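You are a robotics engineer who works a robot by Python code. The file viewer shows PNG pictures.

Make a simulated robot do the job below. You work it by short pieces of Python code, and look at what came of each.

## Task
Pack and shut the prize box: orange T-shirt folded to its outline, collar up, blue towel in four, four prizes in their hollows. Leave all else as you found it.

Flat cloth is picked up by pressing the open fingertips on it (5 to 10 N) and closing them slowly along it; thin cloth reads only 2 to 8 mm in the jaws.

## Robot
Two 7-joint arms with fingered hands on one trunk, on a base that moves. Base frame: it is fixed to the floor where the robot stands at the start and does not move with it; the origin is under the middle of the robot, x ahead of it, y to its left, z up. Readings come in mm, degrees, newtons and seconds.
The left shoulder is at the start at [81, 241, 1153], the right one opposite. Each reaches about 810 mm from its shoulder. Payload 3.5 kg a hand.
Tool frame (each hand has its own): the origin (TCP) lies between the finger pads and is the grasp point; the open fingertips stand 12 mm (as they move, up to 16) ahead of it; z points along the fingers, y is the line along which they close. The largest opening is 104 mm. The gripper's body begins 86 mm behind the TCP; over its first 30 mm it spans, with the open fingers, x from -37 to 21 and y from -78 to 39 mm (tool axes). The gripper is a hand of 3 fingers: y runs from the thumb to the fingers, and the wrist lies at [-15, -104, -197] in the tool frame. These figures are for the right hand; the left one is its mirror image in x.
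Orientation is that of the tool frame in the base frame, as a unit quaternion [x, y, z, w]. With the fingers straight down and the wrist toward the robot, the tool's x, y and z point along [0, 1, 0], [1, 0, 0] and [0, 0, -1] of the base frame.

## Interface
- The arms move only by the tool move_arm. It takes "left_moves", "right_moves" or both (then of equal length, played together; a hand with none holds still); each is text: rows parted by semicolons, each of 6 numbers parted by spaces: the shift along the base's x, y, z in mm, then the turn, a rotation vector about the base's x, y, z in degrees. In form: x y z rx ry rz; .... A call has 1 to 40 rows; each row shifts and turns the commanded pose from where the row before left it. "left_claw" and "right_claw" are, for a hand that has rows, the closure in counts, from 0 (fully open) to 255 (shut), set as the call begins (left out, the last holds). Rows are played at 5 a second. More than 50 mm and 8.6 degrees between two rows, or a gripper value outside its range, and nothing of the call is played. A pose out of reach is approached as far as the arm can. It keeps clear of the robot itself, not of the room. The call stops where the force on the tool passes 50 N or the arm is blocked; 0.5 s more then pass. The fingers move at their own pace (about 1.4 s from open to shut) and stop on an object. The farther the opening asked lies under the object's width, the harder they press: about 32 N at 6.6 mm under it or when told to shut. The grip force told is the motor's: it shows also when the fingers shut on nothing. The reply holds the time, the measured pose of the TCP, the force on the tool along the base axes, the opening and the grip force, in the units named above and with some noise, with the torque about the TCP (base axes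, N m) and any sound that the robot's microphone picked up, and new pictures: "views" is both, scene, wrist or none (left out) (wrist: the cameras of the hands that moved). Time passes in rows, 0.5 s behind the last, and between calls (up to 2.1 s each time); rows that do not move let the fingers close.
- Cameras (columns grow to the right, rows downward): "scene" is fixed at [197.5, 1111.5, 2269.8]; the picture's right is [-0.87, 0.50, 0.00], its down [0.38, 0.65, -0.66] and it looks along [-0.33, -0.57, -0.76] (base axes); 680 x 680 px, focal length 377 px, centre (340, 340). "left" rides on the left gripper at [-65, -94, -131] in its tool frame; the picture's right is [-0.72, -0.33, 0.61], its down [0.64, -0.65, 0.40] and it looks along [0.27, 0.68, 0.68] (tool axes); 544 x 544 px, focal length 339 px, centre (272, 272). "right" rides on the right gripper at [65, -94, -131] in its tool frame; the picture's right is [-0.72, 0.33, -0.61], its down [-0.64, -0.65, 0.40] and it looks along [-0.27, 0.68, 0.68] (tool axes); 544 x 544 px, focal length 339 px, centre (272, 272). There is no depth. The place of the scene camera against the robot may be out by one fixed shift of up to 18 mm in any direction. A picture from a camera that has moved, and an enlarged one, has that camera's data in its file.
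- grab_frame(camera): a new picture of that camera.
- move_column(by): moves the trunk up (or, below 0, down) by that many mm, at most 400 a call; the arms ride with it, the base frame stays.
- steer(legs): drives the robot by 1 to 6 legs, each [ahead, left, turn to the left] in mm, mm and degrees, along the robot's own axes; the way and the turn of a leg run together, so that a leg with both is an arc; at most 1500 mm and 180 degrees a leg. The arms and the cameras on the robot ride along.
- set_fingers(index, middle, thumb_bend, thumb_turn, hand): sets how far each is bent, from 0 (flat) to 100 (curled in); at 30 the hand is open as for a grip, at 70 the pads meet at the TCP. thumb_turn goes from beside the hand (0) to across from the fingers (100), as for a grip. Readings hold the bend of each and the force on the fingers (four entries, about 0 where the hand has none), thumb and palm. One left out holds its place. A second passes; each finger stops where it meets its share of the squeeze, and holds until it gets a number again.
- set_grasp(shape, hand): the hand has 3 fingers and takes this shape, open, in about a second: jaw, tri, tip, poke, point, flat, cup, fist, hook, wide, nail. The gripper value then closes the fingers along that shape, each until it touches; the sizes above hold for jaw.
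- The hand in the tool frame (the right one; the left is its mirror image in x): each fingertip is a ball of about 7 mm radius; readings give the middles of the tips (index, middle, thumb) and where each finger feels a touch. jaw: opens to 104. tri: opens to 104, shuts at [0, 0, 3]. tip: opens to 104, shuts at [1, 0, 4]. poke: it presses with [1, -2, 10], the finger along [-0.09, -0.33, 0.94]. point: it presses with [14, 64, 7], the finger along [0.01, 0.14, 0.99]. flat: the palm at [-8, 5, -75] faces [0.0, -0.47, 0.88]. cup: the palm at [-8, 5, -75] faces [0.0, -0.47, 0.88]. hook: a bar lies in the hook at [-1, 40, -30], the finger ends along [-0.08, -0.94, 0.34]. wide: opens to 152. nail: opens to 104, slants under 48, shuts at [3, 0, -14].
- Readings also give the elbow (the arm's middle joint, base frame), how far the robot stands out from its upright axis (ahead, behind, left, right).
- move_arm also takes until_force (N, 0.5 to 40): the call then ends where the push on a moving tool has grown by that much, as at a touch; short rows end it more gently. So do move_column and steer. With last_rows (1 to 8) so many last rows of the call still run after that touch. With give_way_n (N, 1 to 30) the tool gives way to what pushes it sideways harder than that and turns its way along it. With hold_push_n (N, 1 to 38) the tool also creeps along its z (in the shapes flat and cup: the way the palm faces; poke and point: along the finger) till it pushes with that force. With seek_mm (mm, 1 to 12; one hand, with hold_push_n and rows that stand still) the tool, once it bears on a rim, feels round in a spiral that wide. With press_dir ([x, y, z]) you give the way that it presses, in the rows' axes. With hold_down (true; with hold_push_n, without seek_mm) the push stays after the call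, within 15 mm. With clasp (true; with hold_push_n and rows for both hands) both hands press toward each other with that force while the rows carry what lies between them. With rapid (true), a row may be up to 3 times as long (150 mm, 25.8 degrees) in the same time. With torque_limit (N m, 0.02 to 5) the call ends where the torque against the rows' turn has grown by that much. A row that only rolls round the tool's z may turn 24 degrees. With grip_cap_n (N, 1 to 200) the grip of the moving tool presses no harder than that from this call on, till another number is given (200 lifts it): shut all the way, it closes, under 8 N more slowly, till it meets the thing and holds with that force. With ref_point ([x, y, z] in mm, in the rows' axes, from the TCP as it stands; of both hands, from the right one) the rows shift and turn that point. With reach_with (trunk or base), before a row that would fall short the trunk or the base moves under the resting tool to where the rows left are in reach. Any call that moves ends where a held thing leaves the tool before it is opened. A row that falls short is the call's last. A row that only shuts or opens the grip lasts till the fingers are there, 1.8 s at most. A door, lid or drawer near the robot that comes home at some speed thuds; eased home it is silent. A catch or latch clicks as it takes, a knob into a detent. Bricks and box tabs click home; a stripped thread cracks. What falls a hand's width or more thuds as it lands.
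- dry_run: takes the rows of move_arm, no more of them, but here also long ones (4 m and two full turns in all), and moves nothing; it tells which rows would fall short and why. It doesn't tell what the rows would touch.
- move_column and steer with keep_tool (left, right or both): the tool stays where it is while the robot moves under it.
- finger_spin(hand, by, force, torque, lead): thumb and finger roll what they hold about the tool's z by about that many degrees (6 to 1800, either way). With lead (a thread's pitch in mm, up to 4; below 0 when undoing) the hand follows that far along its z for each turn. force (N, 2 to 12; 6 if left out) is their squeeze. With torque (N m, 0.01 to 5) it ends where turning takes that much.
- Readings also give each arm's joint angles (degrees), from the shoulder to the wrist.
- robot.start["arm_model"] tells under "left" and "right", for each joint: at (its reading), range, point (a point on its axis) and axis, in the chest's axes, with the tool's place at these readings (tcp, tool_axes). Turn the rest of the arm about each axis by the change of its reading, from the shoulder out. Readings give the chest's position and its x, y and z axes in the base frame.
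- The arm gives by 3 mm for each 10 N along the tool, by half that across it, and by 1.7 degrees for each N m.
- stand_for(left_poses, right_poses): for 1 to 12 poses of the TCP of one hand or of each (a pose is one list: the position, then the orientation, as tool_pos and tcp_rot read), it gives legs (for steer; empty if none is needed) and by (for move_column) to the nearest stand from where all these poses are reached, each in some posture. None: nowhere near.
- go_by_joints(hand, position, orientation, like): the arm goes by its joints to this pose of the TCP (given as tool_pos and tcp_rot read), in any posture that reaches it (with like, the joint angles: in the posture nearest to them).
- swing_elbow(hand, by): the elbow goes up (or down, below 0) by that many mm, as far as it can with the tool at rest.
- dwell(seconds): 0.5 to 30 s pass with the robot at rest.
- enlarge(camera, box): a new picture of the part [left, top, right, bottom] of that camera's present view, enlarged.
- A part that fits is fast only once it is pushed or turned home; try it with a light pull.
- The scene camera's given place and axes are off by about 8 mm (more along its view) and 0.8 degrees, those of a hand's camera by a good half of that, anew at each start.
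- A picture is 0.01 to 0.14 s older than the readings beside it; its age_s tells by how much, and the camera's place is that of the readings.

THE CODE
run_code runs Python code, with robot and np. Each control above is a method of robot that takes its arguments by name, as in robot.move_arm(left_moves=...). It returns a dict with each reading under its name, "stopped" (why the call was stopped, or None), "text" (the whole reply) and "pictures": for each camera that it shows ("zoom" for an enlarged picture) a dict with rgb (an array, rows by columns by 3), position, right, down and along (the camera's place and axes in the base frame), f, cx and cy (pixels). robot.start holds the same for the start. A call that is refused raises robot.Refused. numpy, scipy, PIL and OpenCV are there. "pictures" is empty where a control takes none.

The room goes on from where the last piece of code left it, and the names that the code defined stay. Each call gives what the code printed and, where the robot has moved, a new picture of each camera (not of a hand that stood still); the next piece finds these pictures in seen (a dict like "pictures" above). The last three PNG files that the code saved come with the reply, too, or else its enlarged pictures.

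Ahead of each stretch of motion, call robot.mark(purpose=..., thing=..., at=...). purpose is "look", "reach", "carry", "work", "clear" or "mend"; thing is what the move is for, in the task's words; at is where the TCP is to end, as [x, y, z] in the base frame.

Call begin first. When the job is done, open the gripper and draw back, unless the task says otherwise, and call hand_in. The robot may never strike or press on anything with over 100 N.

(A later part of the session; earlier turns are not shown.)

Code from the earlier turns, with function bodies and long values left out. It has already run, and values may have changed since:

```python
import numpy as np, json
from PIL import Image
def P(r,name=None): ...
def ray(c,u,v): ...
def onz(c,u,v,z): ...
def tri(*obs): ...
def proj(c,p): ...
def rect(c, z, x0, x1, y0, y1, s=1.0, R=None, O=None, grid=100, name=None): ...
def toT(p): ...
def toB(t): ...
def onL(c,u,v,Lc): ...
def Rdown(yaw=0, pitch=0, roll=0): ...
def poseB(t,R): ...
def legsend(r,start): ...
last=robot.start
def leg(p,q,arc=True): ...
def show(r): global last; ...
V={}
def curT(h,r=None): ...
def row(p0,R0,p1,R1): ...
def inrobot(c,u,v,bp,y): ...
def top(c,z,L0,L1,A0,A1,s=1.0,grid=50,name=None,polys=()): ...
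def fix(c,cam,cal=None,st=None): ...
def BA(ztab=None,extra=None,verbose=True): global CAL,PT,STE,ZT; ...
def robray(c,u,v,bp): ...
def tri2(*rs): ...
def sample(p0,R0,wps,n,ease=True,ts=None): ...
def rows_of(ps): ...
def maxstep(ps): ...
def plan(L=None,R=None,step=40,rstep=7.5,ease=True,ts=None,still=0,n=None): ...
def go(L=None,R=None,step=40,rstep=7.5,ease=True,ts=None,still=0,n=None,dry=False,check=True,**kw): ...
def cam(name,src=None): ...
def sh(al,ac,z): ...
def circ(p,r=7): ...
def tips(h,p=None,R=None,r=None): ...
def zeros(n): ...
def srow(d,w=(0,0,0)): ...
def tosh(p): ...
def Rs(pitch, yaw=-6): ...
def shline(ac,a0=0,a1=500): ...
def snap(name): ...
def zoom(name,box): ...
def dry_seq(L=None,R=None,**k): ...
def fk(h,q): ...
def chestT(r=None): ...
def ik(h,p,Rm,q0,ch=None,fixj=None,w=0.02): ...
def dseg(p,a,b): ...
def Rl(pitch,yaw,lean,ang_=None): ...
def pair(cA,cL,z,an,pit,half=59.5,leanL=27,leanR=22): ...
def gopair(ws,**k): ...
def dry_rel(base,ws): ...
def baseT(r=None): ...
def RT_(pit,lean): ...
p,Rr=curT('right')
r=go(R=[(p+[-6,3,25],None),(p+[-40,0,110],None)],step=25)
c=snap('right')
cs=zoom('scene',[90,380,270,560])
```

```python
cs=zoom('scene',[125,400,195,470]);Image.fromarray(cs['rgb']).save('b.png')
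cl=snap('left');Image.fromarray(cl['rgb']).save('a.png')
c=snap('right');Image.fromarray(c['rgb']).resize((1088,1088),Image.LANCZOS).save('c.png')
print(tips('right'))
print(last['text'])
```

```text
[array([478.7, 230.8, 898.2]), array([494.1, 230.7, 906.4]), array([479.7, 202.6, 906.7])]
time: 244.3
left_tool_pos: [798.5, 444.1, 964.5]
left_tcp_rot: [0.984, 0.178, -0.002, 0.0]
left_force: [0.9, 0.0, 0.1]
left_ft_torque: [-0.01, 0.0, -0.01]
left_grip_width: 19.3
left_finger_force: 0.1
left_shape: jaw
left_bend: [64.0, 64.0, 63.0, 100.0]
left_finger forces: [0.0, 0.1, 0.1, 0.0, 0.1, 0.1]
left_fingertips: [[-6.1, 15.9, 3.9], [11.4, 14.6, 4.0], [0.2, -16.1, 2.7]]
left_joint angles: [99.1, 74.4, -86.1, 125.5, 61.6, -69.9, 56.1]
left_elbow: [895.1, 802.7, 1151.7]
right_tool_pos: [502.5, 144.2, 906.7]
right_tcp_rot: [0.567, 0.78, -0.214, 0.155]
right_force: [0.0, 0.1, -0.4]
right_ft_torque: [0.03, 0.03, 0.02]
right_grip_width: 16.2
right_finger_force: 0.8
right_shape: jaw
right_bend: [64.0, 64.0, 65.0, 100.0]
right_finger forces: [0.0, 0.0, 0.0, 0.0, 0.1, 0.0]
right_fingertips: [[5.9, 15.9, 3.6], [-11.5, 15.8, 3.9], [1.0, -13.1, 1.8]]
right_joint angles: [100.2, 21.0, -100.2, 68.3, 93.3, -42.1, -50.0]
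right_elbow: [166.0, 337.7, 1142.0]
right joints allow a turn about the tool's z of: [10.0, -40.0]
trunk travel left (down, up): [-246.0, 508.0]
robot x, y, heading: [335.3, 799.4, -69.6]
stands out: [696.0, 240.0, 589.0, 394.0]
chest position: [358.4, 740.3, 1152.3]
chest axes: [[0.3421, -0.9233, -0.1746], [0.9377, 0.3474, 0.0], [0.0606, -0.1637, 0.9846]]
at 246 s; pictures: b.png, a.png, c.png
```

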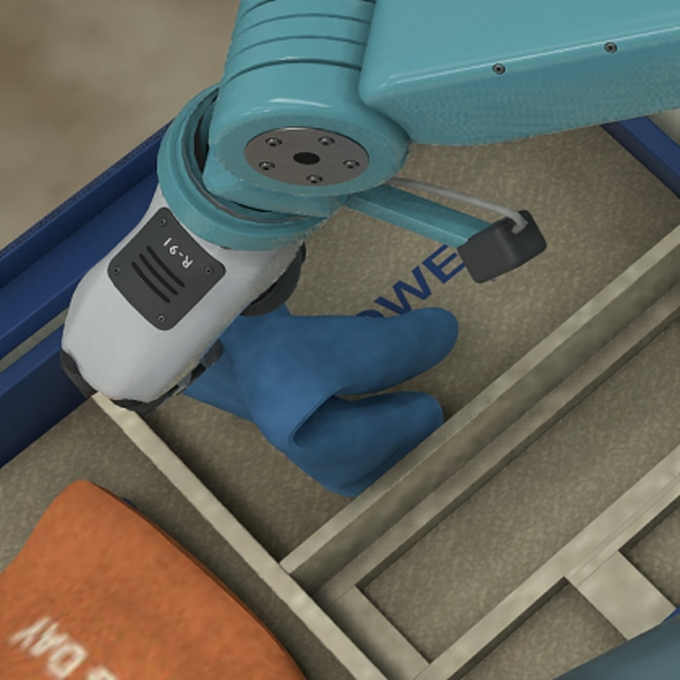

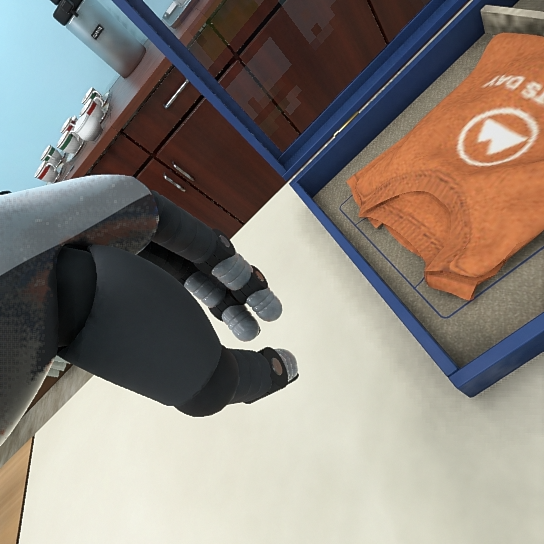

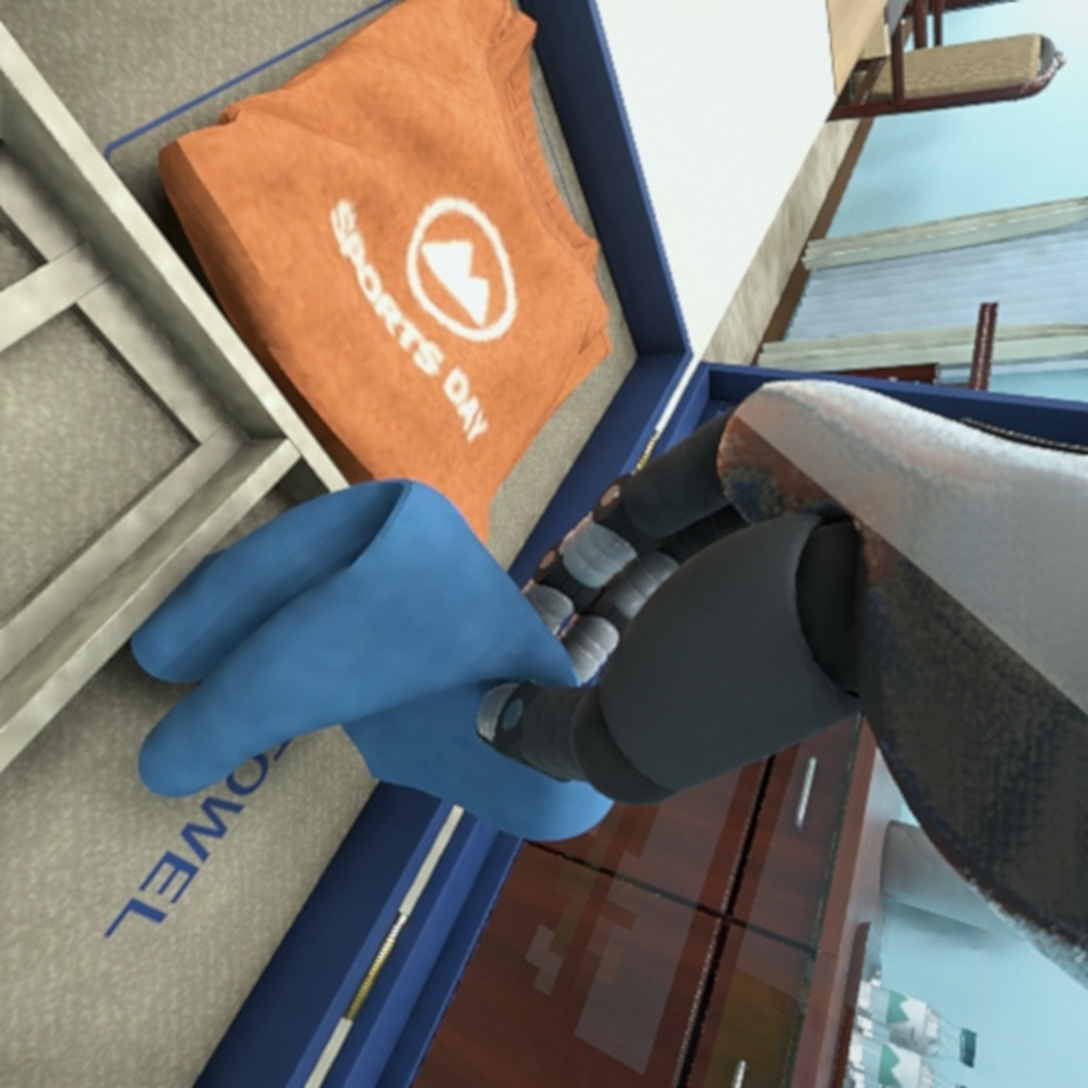

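```python
print(tri((c,73,388),(cs,457,328)))
print(tri((c,68,322),(cs,441,412)))
print(tri((c,204,241),(cs,293,440)))
```

```text
(array([438.9, 133.6, 813.8]), array([1.5, 1.5]))
(array([453.9, 166.9, 809. ]), array([2.4, 2.4]))
(array([496.5, 199.4, 885. ]), array([1.1, 1.1]))
at 246 s; pictures: none, as the robot has not moved
```

```python
for o in [((c,73,388),(cs,457,328)),((c,68,322),(cs,441,412)),((c,204,241),(cs,293,440))]:
    x,e=tri(*o);print(toT(x),e)
print(toT(c['position']),toT(cs['position']))
```

```text
[468.5 152.5 813.8] [1.5 1.5]
[442.5 178.2 809. ] [2.4 2.4]
[427.  229.5 885. ] [1.1 1.1]
[ 347.5  141.5 1005.9] [-538.1  273.4 2265.2]
at 246 s; pictures: none, as the robot has not moved
```

```python
p,Rr=curT('right')
robot.mark(purpose='mend',thing='blue towel',at=list(toB([520,203,798])))
r=go(R=[(np.array([505,185,912.]),None),(np.array([521,138,897.]),None)],step=22,right_claw=255)
c=snap('right');top(c,790,20,300,400,640,2.5,name='a.png',grid=20)
cs=zoom('scene',[130,385,210,465]);Image.fromarray(cs['rgb']).save('b.png')
```

```text
t 247.1 stop None base [-191.4  288.6   -0.2] chest [-128.   289.7 1152.3] travel [-246.0, 508.0]
  left [303.6 598.1 964.6] F [-0.4 -0.1  0.4] w 19.3 gf 0.1 ff [0.0, 0.1, 0.0, 0.0, 0.0, 0.0] j [99.1, 74.4, -86.1, 125.5, 61.6, -69.9, 56.1] elb [   1.5  814.1 1151.7]
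  right [520.7 136.7 896.9] F [-0.1  0.6 -0.9] w 10.5 gf 25.5 ff [0.0, 0.1, 0.0, 0.0, 0.0, 0.1] j [94.7, 23.3, -91.7, 53.2, 102.1, -47.5, -73.2] elb [ 180.2  -42.5 1124.8]
at 247 s; pictures: scene, right, a.png, b.png
```

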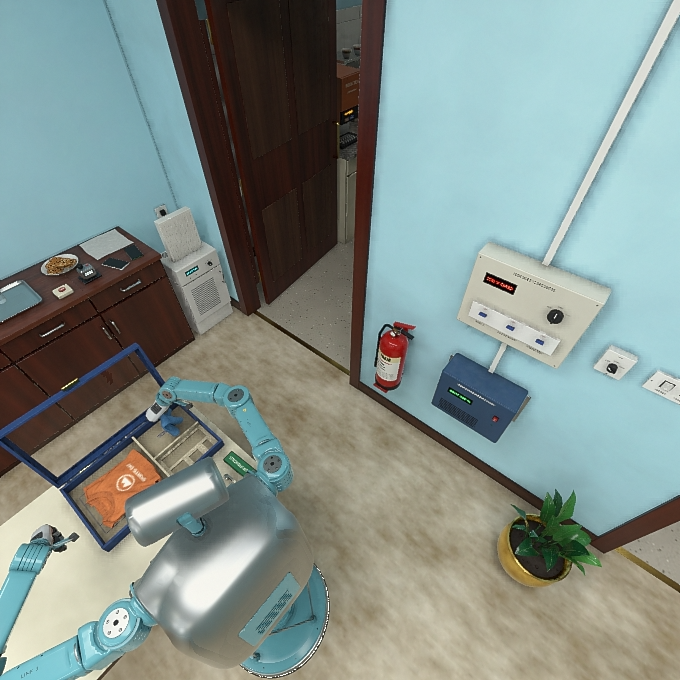

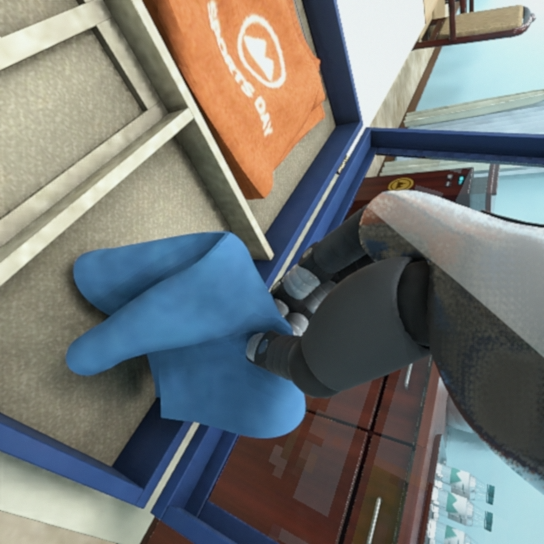

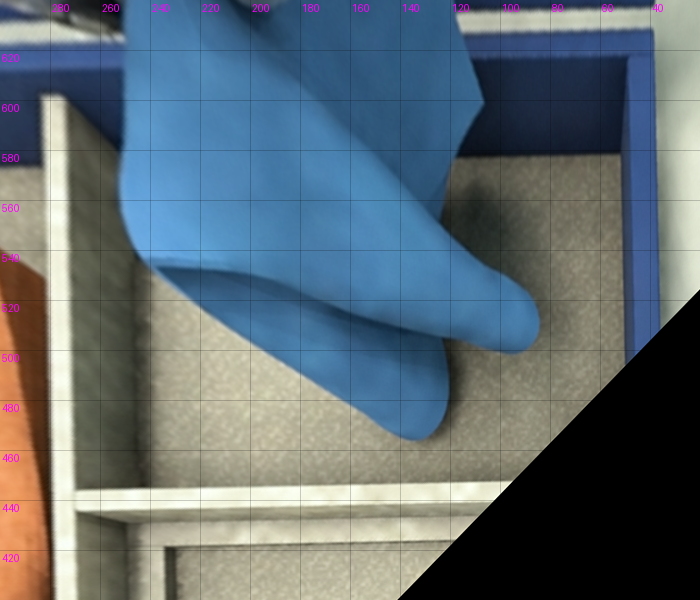

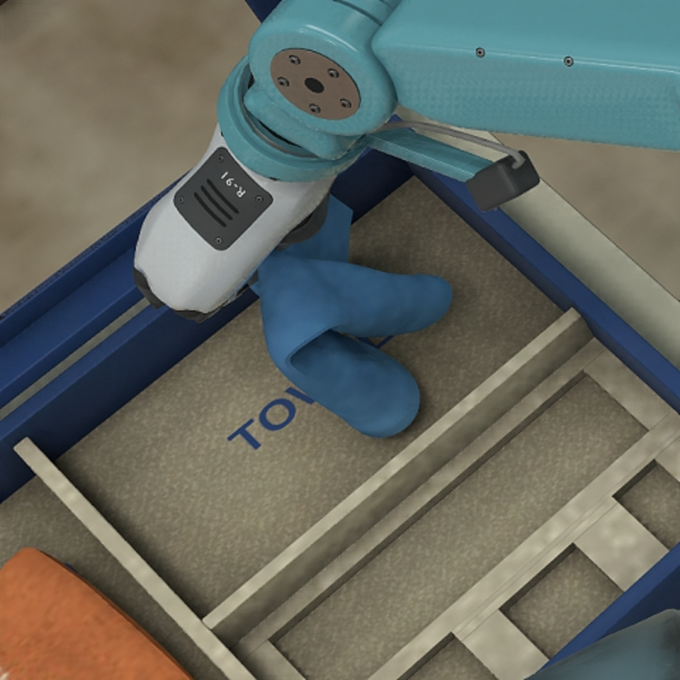

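```python
for o in [((c,68,360),(cs,451,292)),((c,75,272),(cs,410,425)),((c,226,233),(cs,290,362)),((c,162,417),(cs,352,210))]:
    x,e=tri(*o);print(toT(x),e)
for pit in(-10,-20,-30):
    print(pit)
    go(R=[(np.array([521,108,892.]),RT_(pit,29)),(np.array([521,125,868.]),None),(np.array([521,170,835.]),None),(np.array([520,210,798.]),None)],dry=True)
```

```text
[485.6  84.1 822.1] [1.1 1.1]
[479.9 134.1 761.4] [1.3 1.3]
[470.9 163.5 880.5] [0.7 0.7]
[570.1  89.4 814.2] [1.4 1.4]
-10
DRY every row is in reach
-20
DRY every row is in reach
-30
DRY every row is in reach
at 250 s; pictures: scene
```

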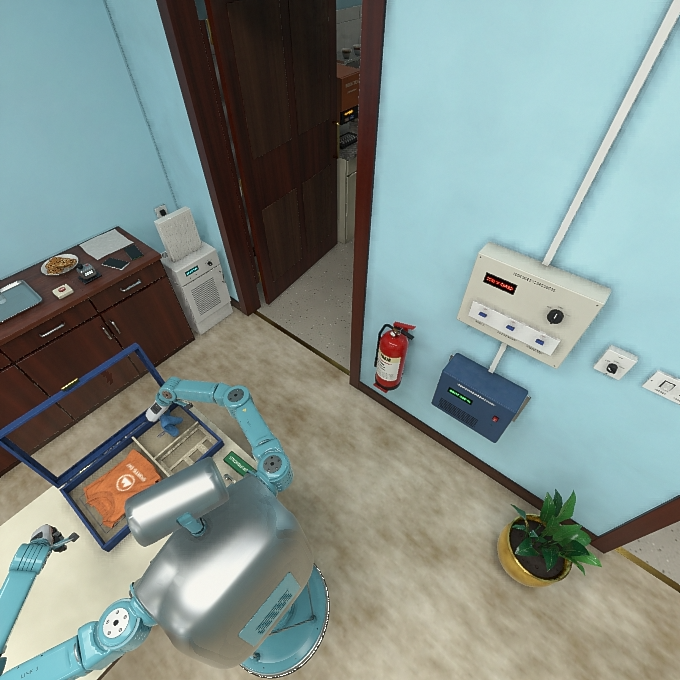

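```python
r=go(R=[(np.array([521,122,910.]),RT_(-13,29)),(np.array([521,102,905.]),RT_(-16,29)),(np.array([521,106,884.]),None),(np.array([521,135,858.]),None),(np.array([521,178,826.]),RT_(-13,29)),(np.array([520,211,798.]),RT_(-10,29))],step=16)
c=snap('right');top(c,785,20,300,400,640,2.5,name='a.png',grid=20)
cs=zoom('scene',[130,395,210,475]);Image.fromarray(cs['rgb']).save('b.png')
```

```text
t 253.4 stop None base [-191.4  288.6   -0.2] chest [-128.1  289.5 1152.4] travel [-246.0, 508.0]
  left [303.5 597.9 964.7] F [-0.7  0.2 -0.1] w 19.3 gf 0.0 ff [0.0, 0.1, 0.1, 0.0, 0.0, 0.0] j [99.1, 74.4, -86.2, 125.5, 61.6, -69.9, 56.1] elb [   1.5  814.1 1151.7]
  right [519.7 210.5 799.4] F [0.7 0.6 0.1] w 4.6 gf 24.9 ff [0.0, 0.0, 0.0, 0.0, 0.0, 0.1] j [84.7, 8.4, -93.2, 37.4, 101.6, -38.1, -77.2] elb [ 183.1   31.5 1067.4]
at 253 s; pictures: scene, right, a.png, b.png
```

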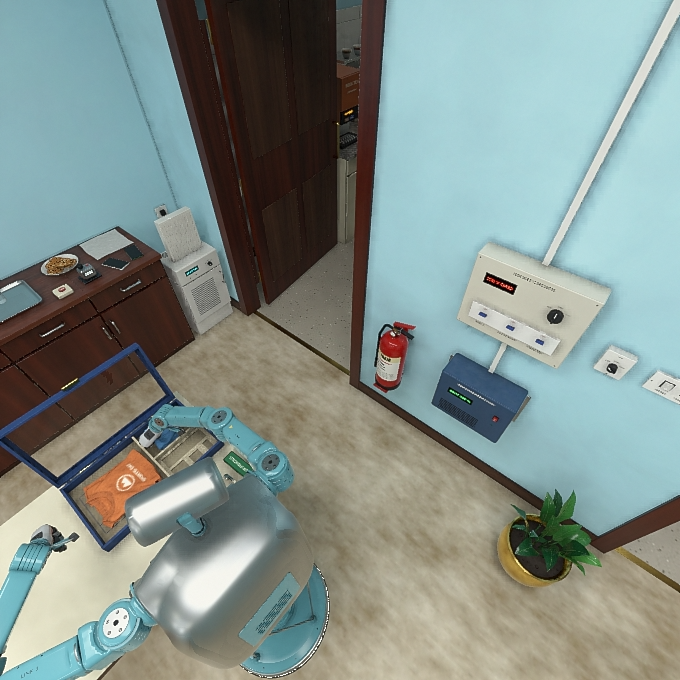

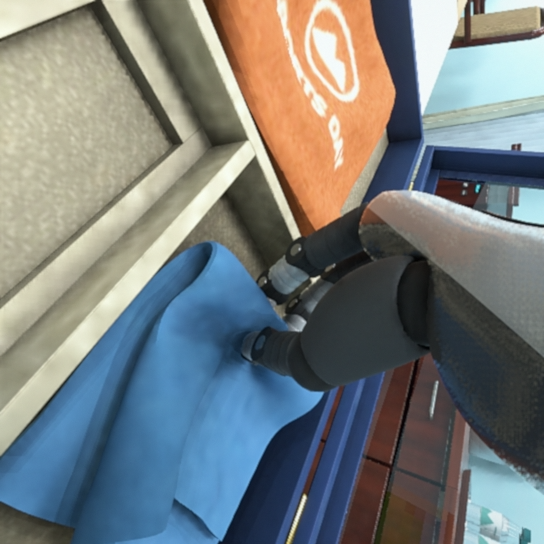

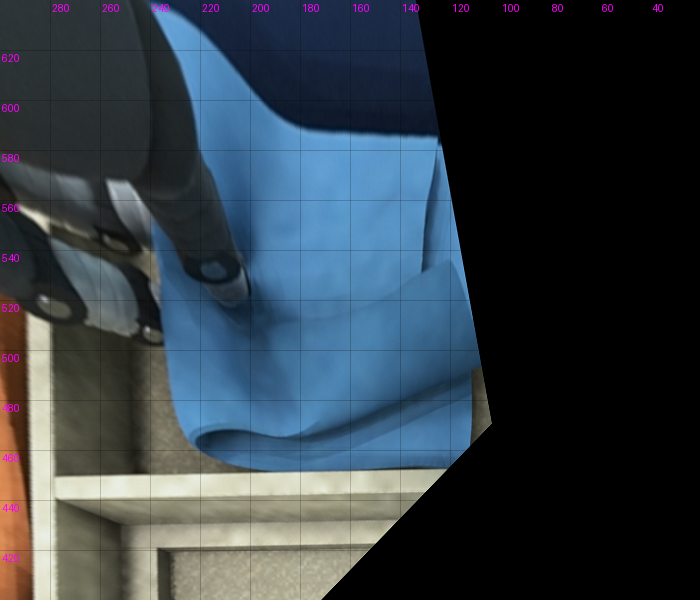

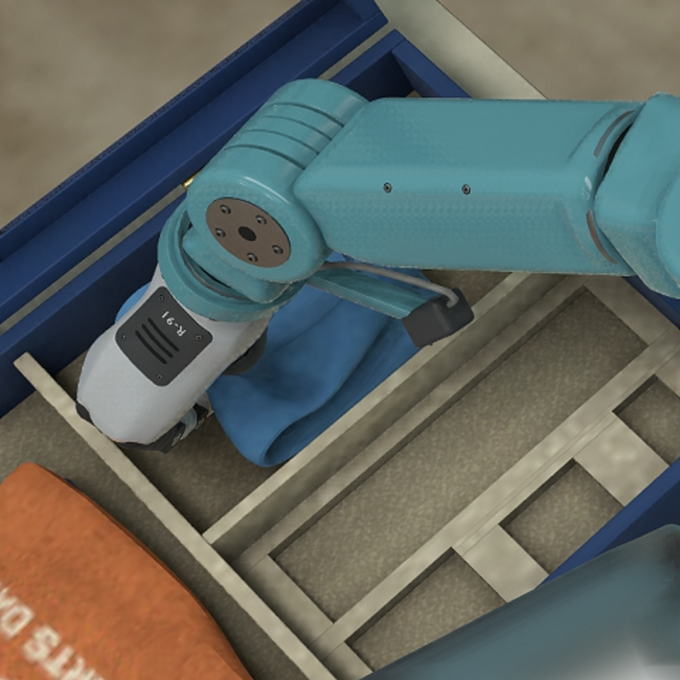

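```python
p,Rr=curT('right')
robot.mark(purpose='clear',thing='blue towel',at=list(toB([480,205,900])))
r=go(R=[(p+[0,-3,4],RT_(-6,29))],n=3,still=1,right_claw=130)
print(tips('right'))
```

```text
t 254.5 stop None base [-191.4  288.6   -0.2] chest [-128.1  289.6 1152.4] travel [-246.0, 508.0]
  left [303.4 598.  964.7] F [-0.3 -0.1 -0.2] w 19.3 gf 0.0 ff [0.1, 0.1, 0.0, 0.0, 0.1, 0.0] j [99.1, 74.4, -86.2, 125.5, 61.6, -69.9, 56.1] elb [   1.5  814.1 1151.7]
  right [519.4 208.4 802.3] F [-0.8  0.1 -0.5] w 51.0 gf 0.0 ff [0.1, 0.0, 0.0, 0.1, 0.0, 0.0] j [83.4, 9.5, -88.4, 36.0, 105.7, -39.8, -84.5] elb [ 181.    25.9 1063.2]
[array([518.2, 240.2, 792.7]), array([531.9, 240.8, 801.8]), array([519.4, 174.2, 802. ])]
at 255 s; pictures: scene, right
```

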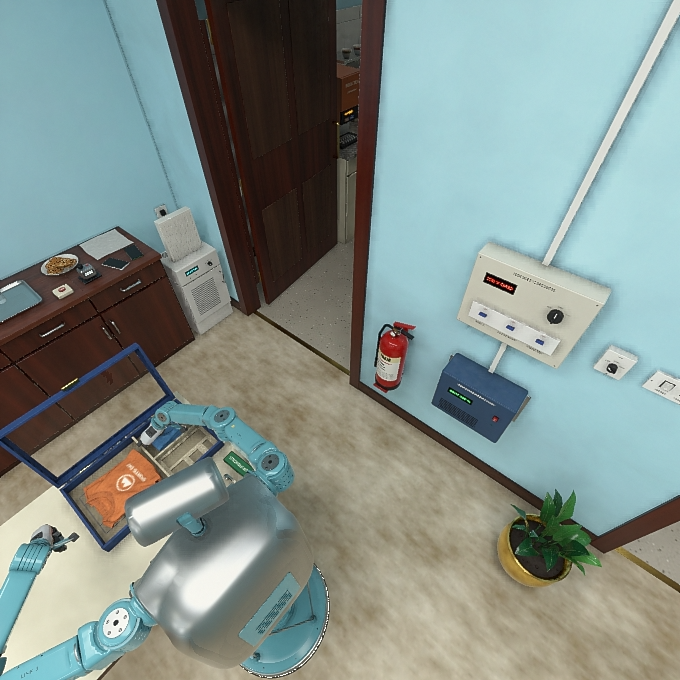

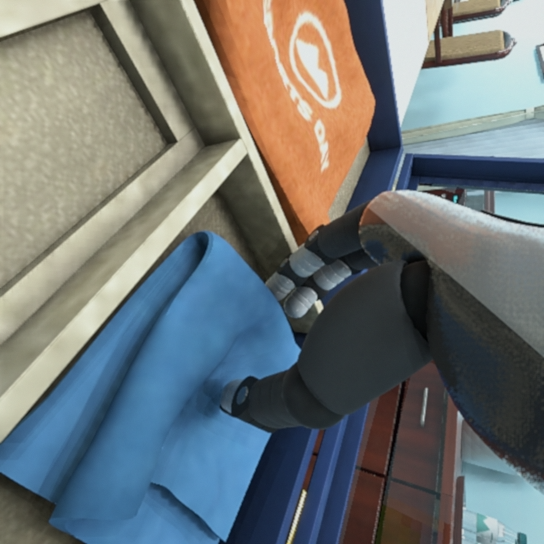

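```python
p,Rr=curT('right')
r=go(R=[(p+[-4,0,30],None),(np.array([470,175,905.]),RT_(-10,29))],step=25)
c=snap('right');top(c,780,20,300,400,640,2.5,name='a.png',grid=20)
cs=zoom('scene',[130,395,210,475]);Image.fromarray(cs['rgb']).save('b.png')
Image.fromarray(c['rgb']).resize((1088,1088),Image.LANCZOS).save('c.png')
```

```text
t 256.4 stop None base [-191.4  288.6   -0.2] chest [-127.4  290.7 1152.3] travel [-246.0, 508.0]
  left [303.1 599.  963.9] F [-0.3 -0.2  0.4] w 19.3 gf 0.1 ff [0.0, 0.0, 0.0, 0.0, 0.0, 0.1] j [99.0, 74.4, -86.2, 125.5, 61.5, -69.9, 56.1] elb [   1.5  814.1 1151.7]
  right [470.1 174.3 904.6] F [ 1.   0.1 -0.1] w 51.6 gf 0.1 ff [0.0, 0.0, 0.0, 0.0, 0.0, 0.1] j [99.7, 28.8, -99.4, 75.1, 92.9, -41.7, -51.8] elb [ 169.4  -70.5 1141.6]
at 256 s; pictures: scene, right, a.png, b.png, c.png
```

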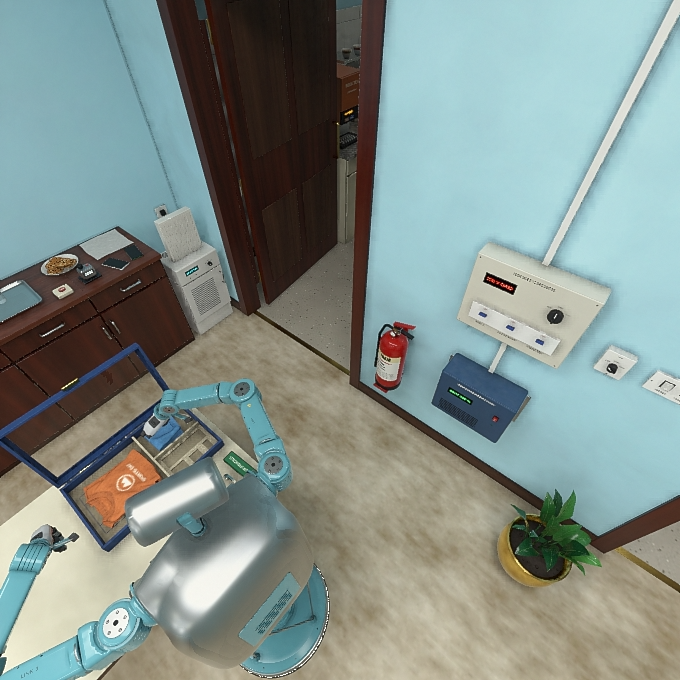

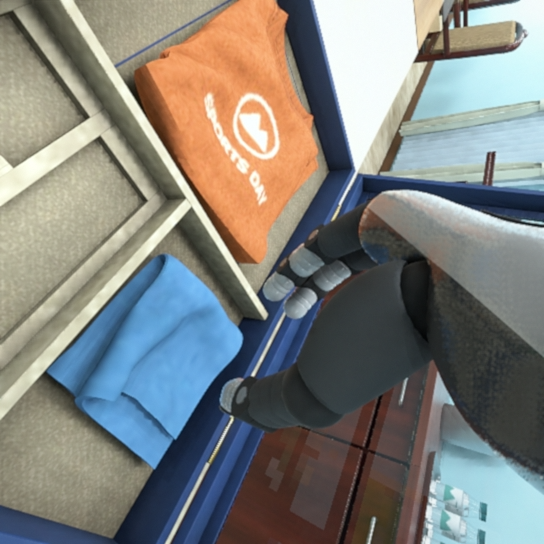

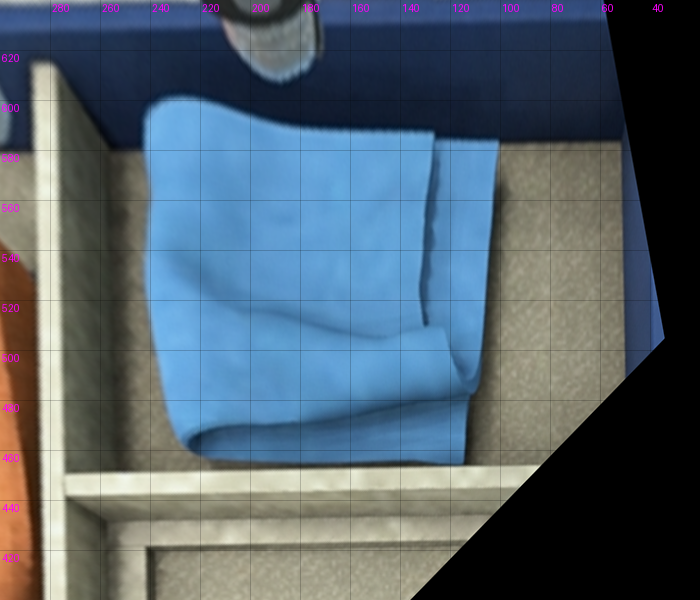

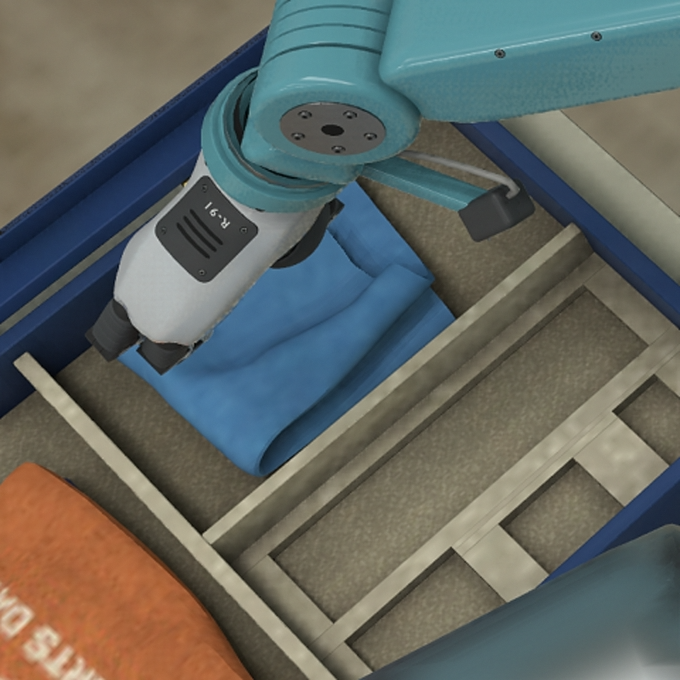

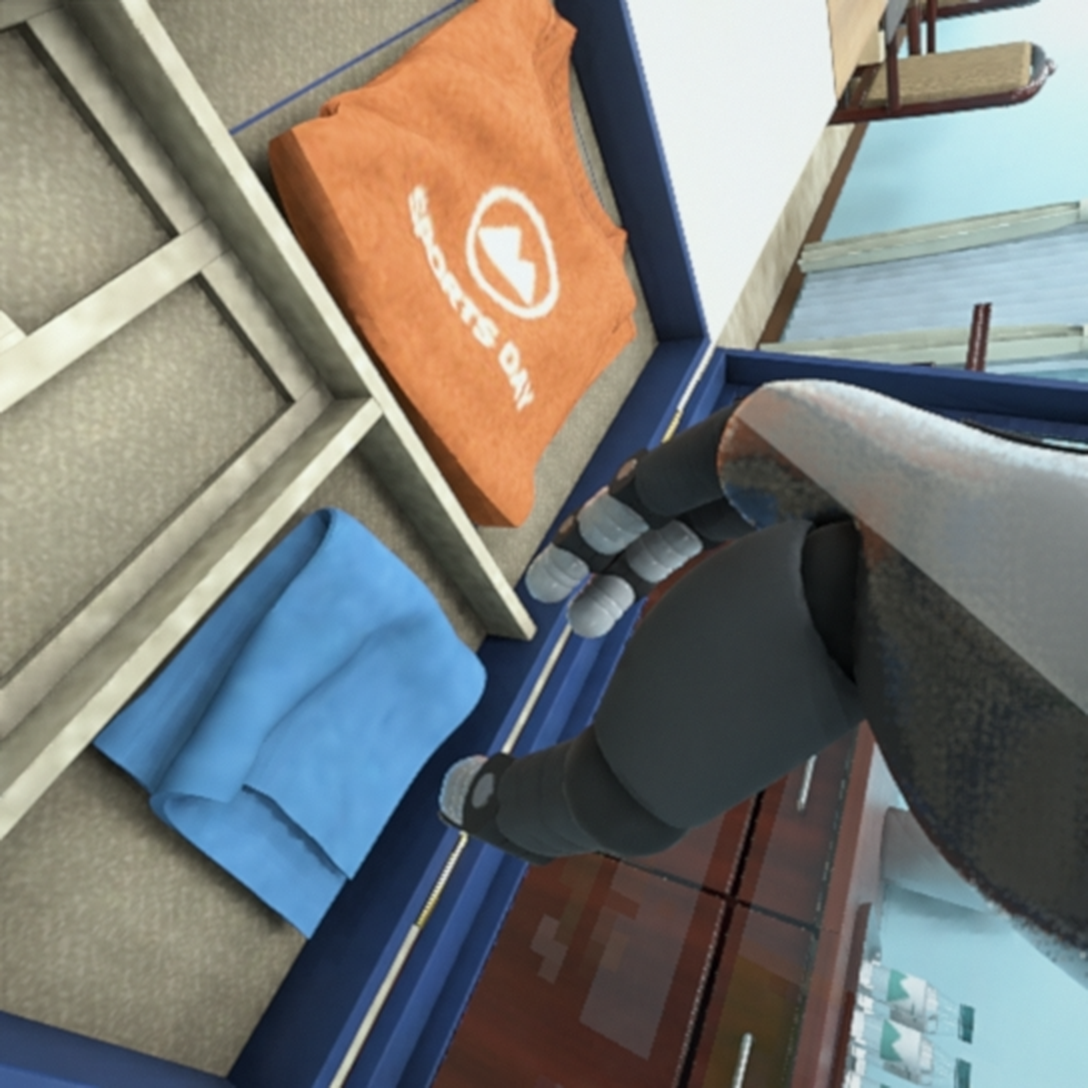

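```python
V['tw1']=c
ims=[]
for k,cam in [('p28a','left'),('p28b','left'),('p28c','right'),('p28d','right'),('p28e','right'),('p3a','right'),('p3b','right'),('p4b','scene')]:
    cc=V[k];print(k,cc['rgb'].shape,toT(cc['position']),cc['f'])
    ims.append(Image.fromarray(np.array(cc['rgb']).astype(np.uint8)).resize((544,544)))
W=Image.new('RGB',(1088,1088))
for i in range(4):W.paste(ims[i],((i%2)*544,(i//2)*544))
W.save('a.png')
W=Image.new('RGB',(1088,1088))
for i in range(4):W.paste(ims[4+i],((i%2)*544,(i//2)*544))
W.save('b.png')
```

```text
p28a (544, 544, 3) [ 128.7  326.4 1022.5] 1023.4
p28b (544, 544, 3) [ 128.7  326.4 1022.5] 1151.3
p28c (544, 544, 3) [ 129.1  254.5 1021.2] 1151.3
p28d (544, 544, 3) [ 129.1  254.5 1021.2] 860.8
p28e (544, 544, 3) [ 129.1  254.5 1021.2] 1023.4
p3a (544, 544, 3) [  75.6  250.5 1238.2] 877.2
p3b (544, 544, 3) [  75.6  250.5 1238.2] 736.8
p4b (680, 680, 3) [-532.   268.8 2269.8] 2135.8
at 256 s; pictures: a.png, b.png
```

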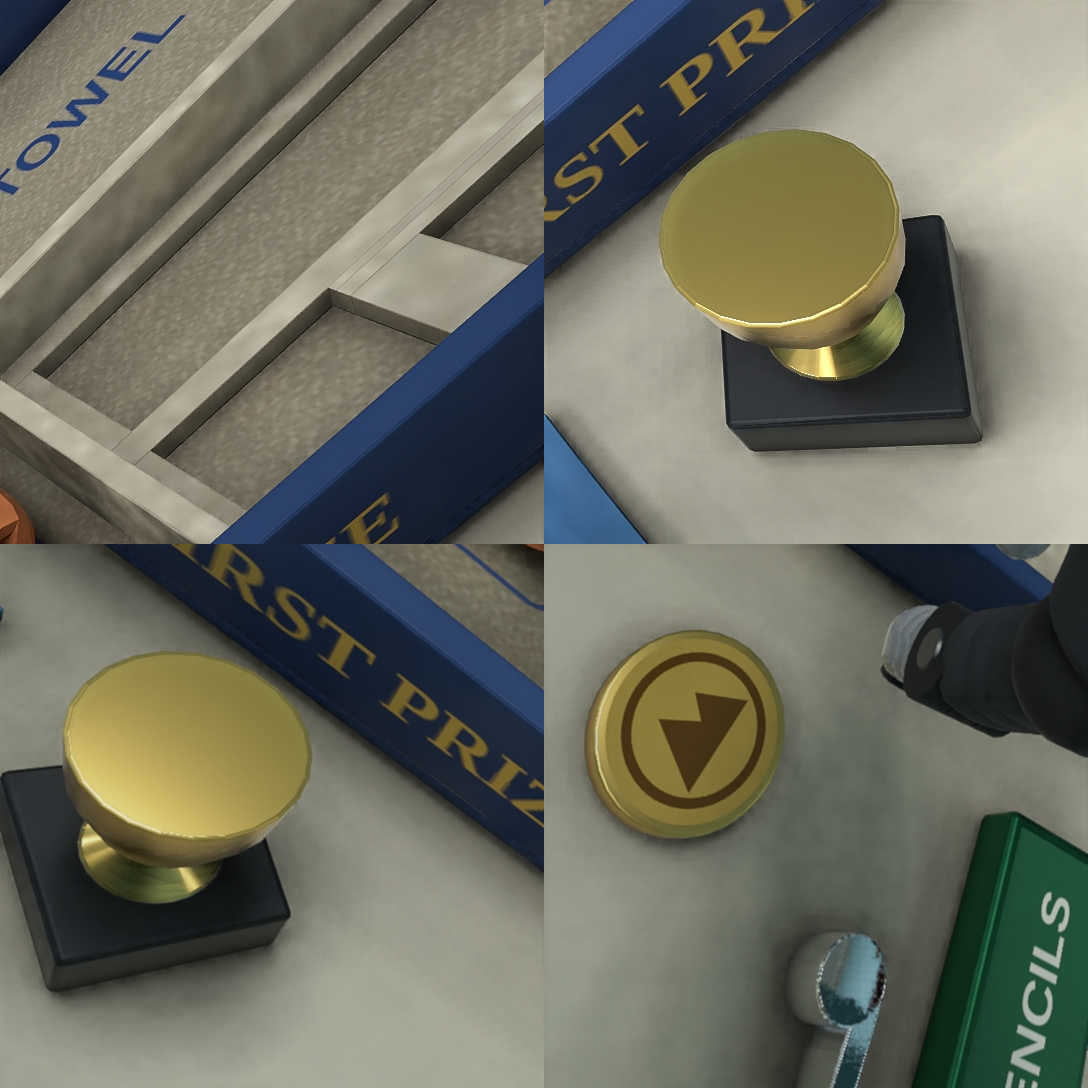

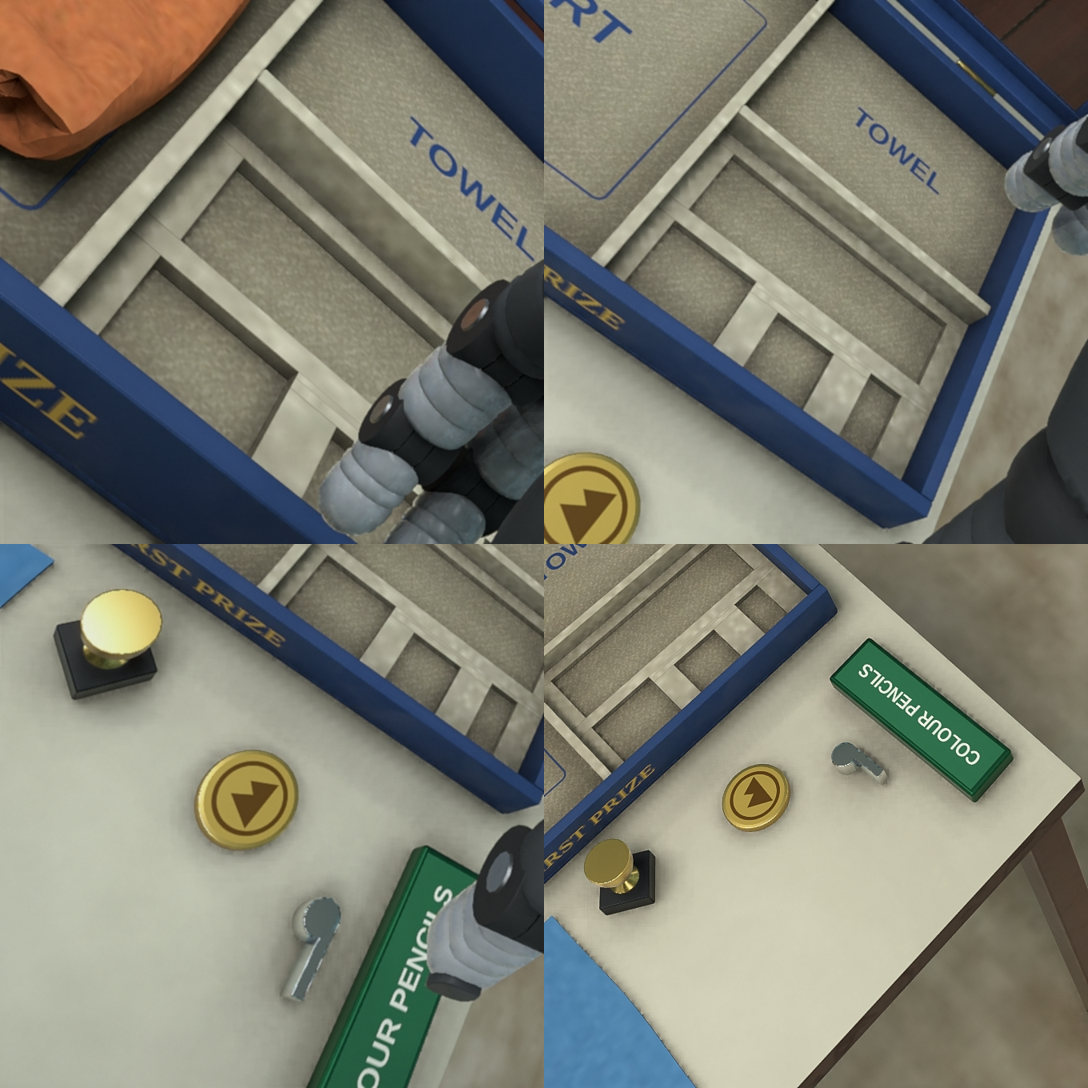

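```python
F={k:fix(V[k],cam) for k,cam in [('p28a','left'),('p28b','left'),('p28c','right'),('p28d','right'),('p28e','right'),('p3a','right'),('p3b','right'),('p4b','scene'),('p4a','scene')]}
a=top(F['p3b'],775,0,350,40,280,2.6,grid=20);b=top(F['p4b'],775,0,350,40,280,2.6,grid=20);d=top(F['p28d'],775,0,350,40,280,2.6,grid=20)
a.save('a.png');b.save('b.png');d.save('c.png')
```

```text
at 256 s; pictures: a.png, b.png, c.png
```

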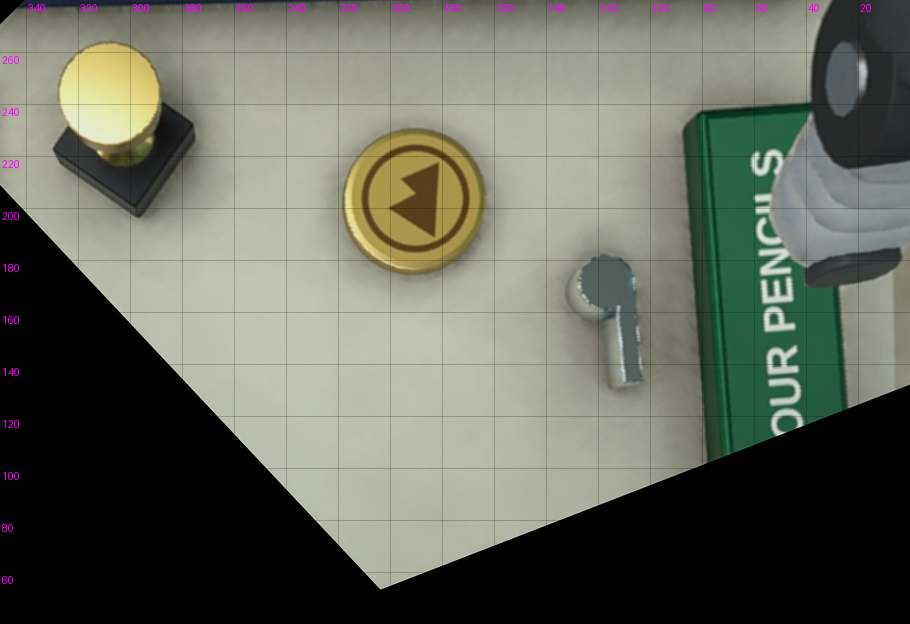

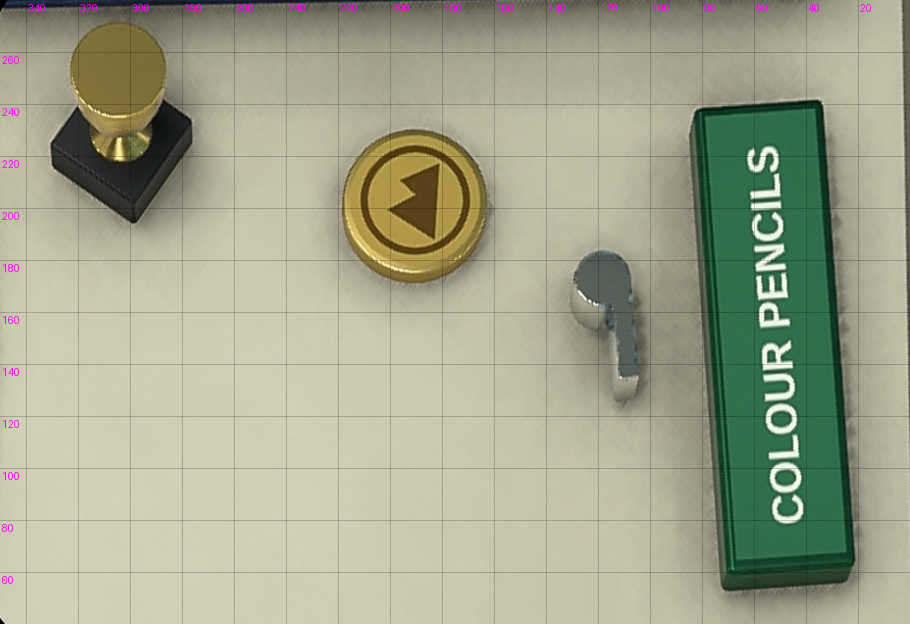

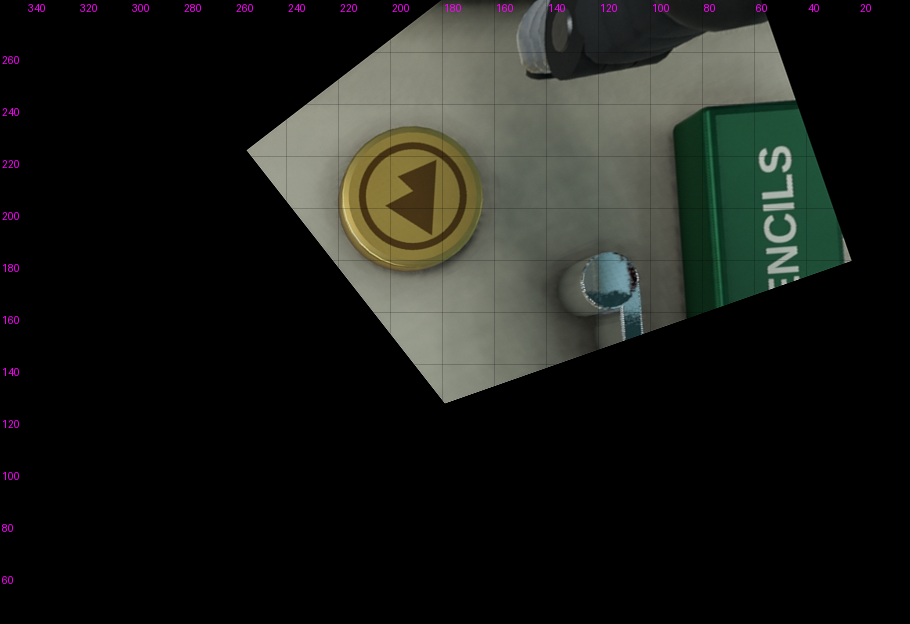

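```python
z1=zoom('right',[0,20,240,260]);F['z1']=z1
z2=zoom('right',[0,180,260,440]);F['z2']=z2
W=Image.new('RGB',(1500,1100))
for i,k in enumerate(['z1','p28e','p28a','p3a']):
    W.paste(top(F[k],778,40,290,275,458,3,grid=20),((i%2)*750,(i//2)*550))
W.save('a.png')
Image.fromarray(z1['rgb']).resize((1088,1088),Image.LANCZOS).save('b.png')
W=Image.new('RGB',(1088*2,1088))
for i,k in enumerate(['p28e','p28a']):W.paste(Image.fromarray(np.array(F[k]['rgb']).astype(np.uint8)).resize((1088,1088),Image.LANCZOS),(i*1088,0))
W.save('c.png')
```

```text
at 256 s; pictures: a.png, b.png
```

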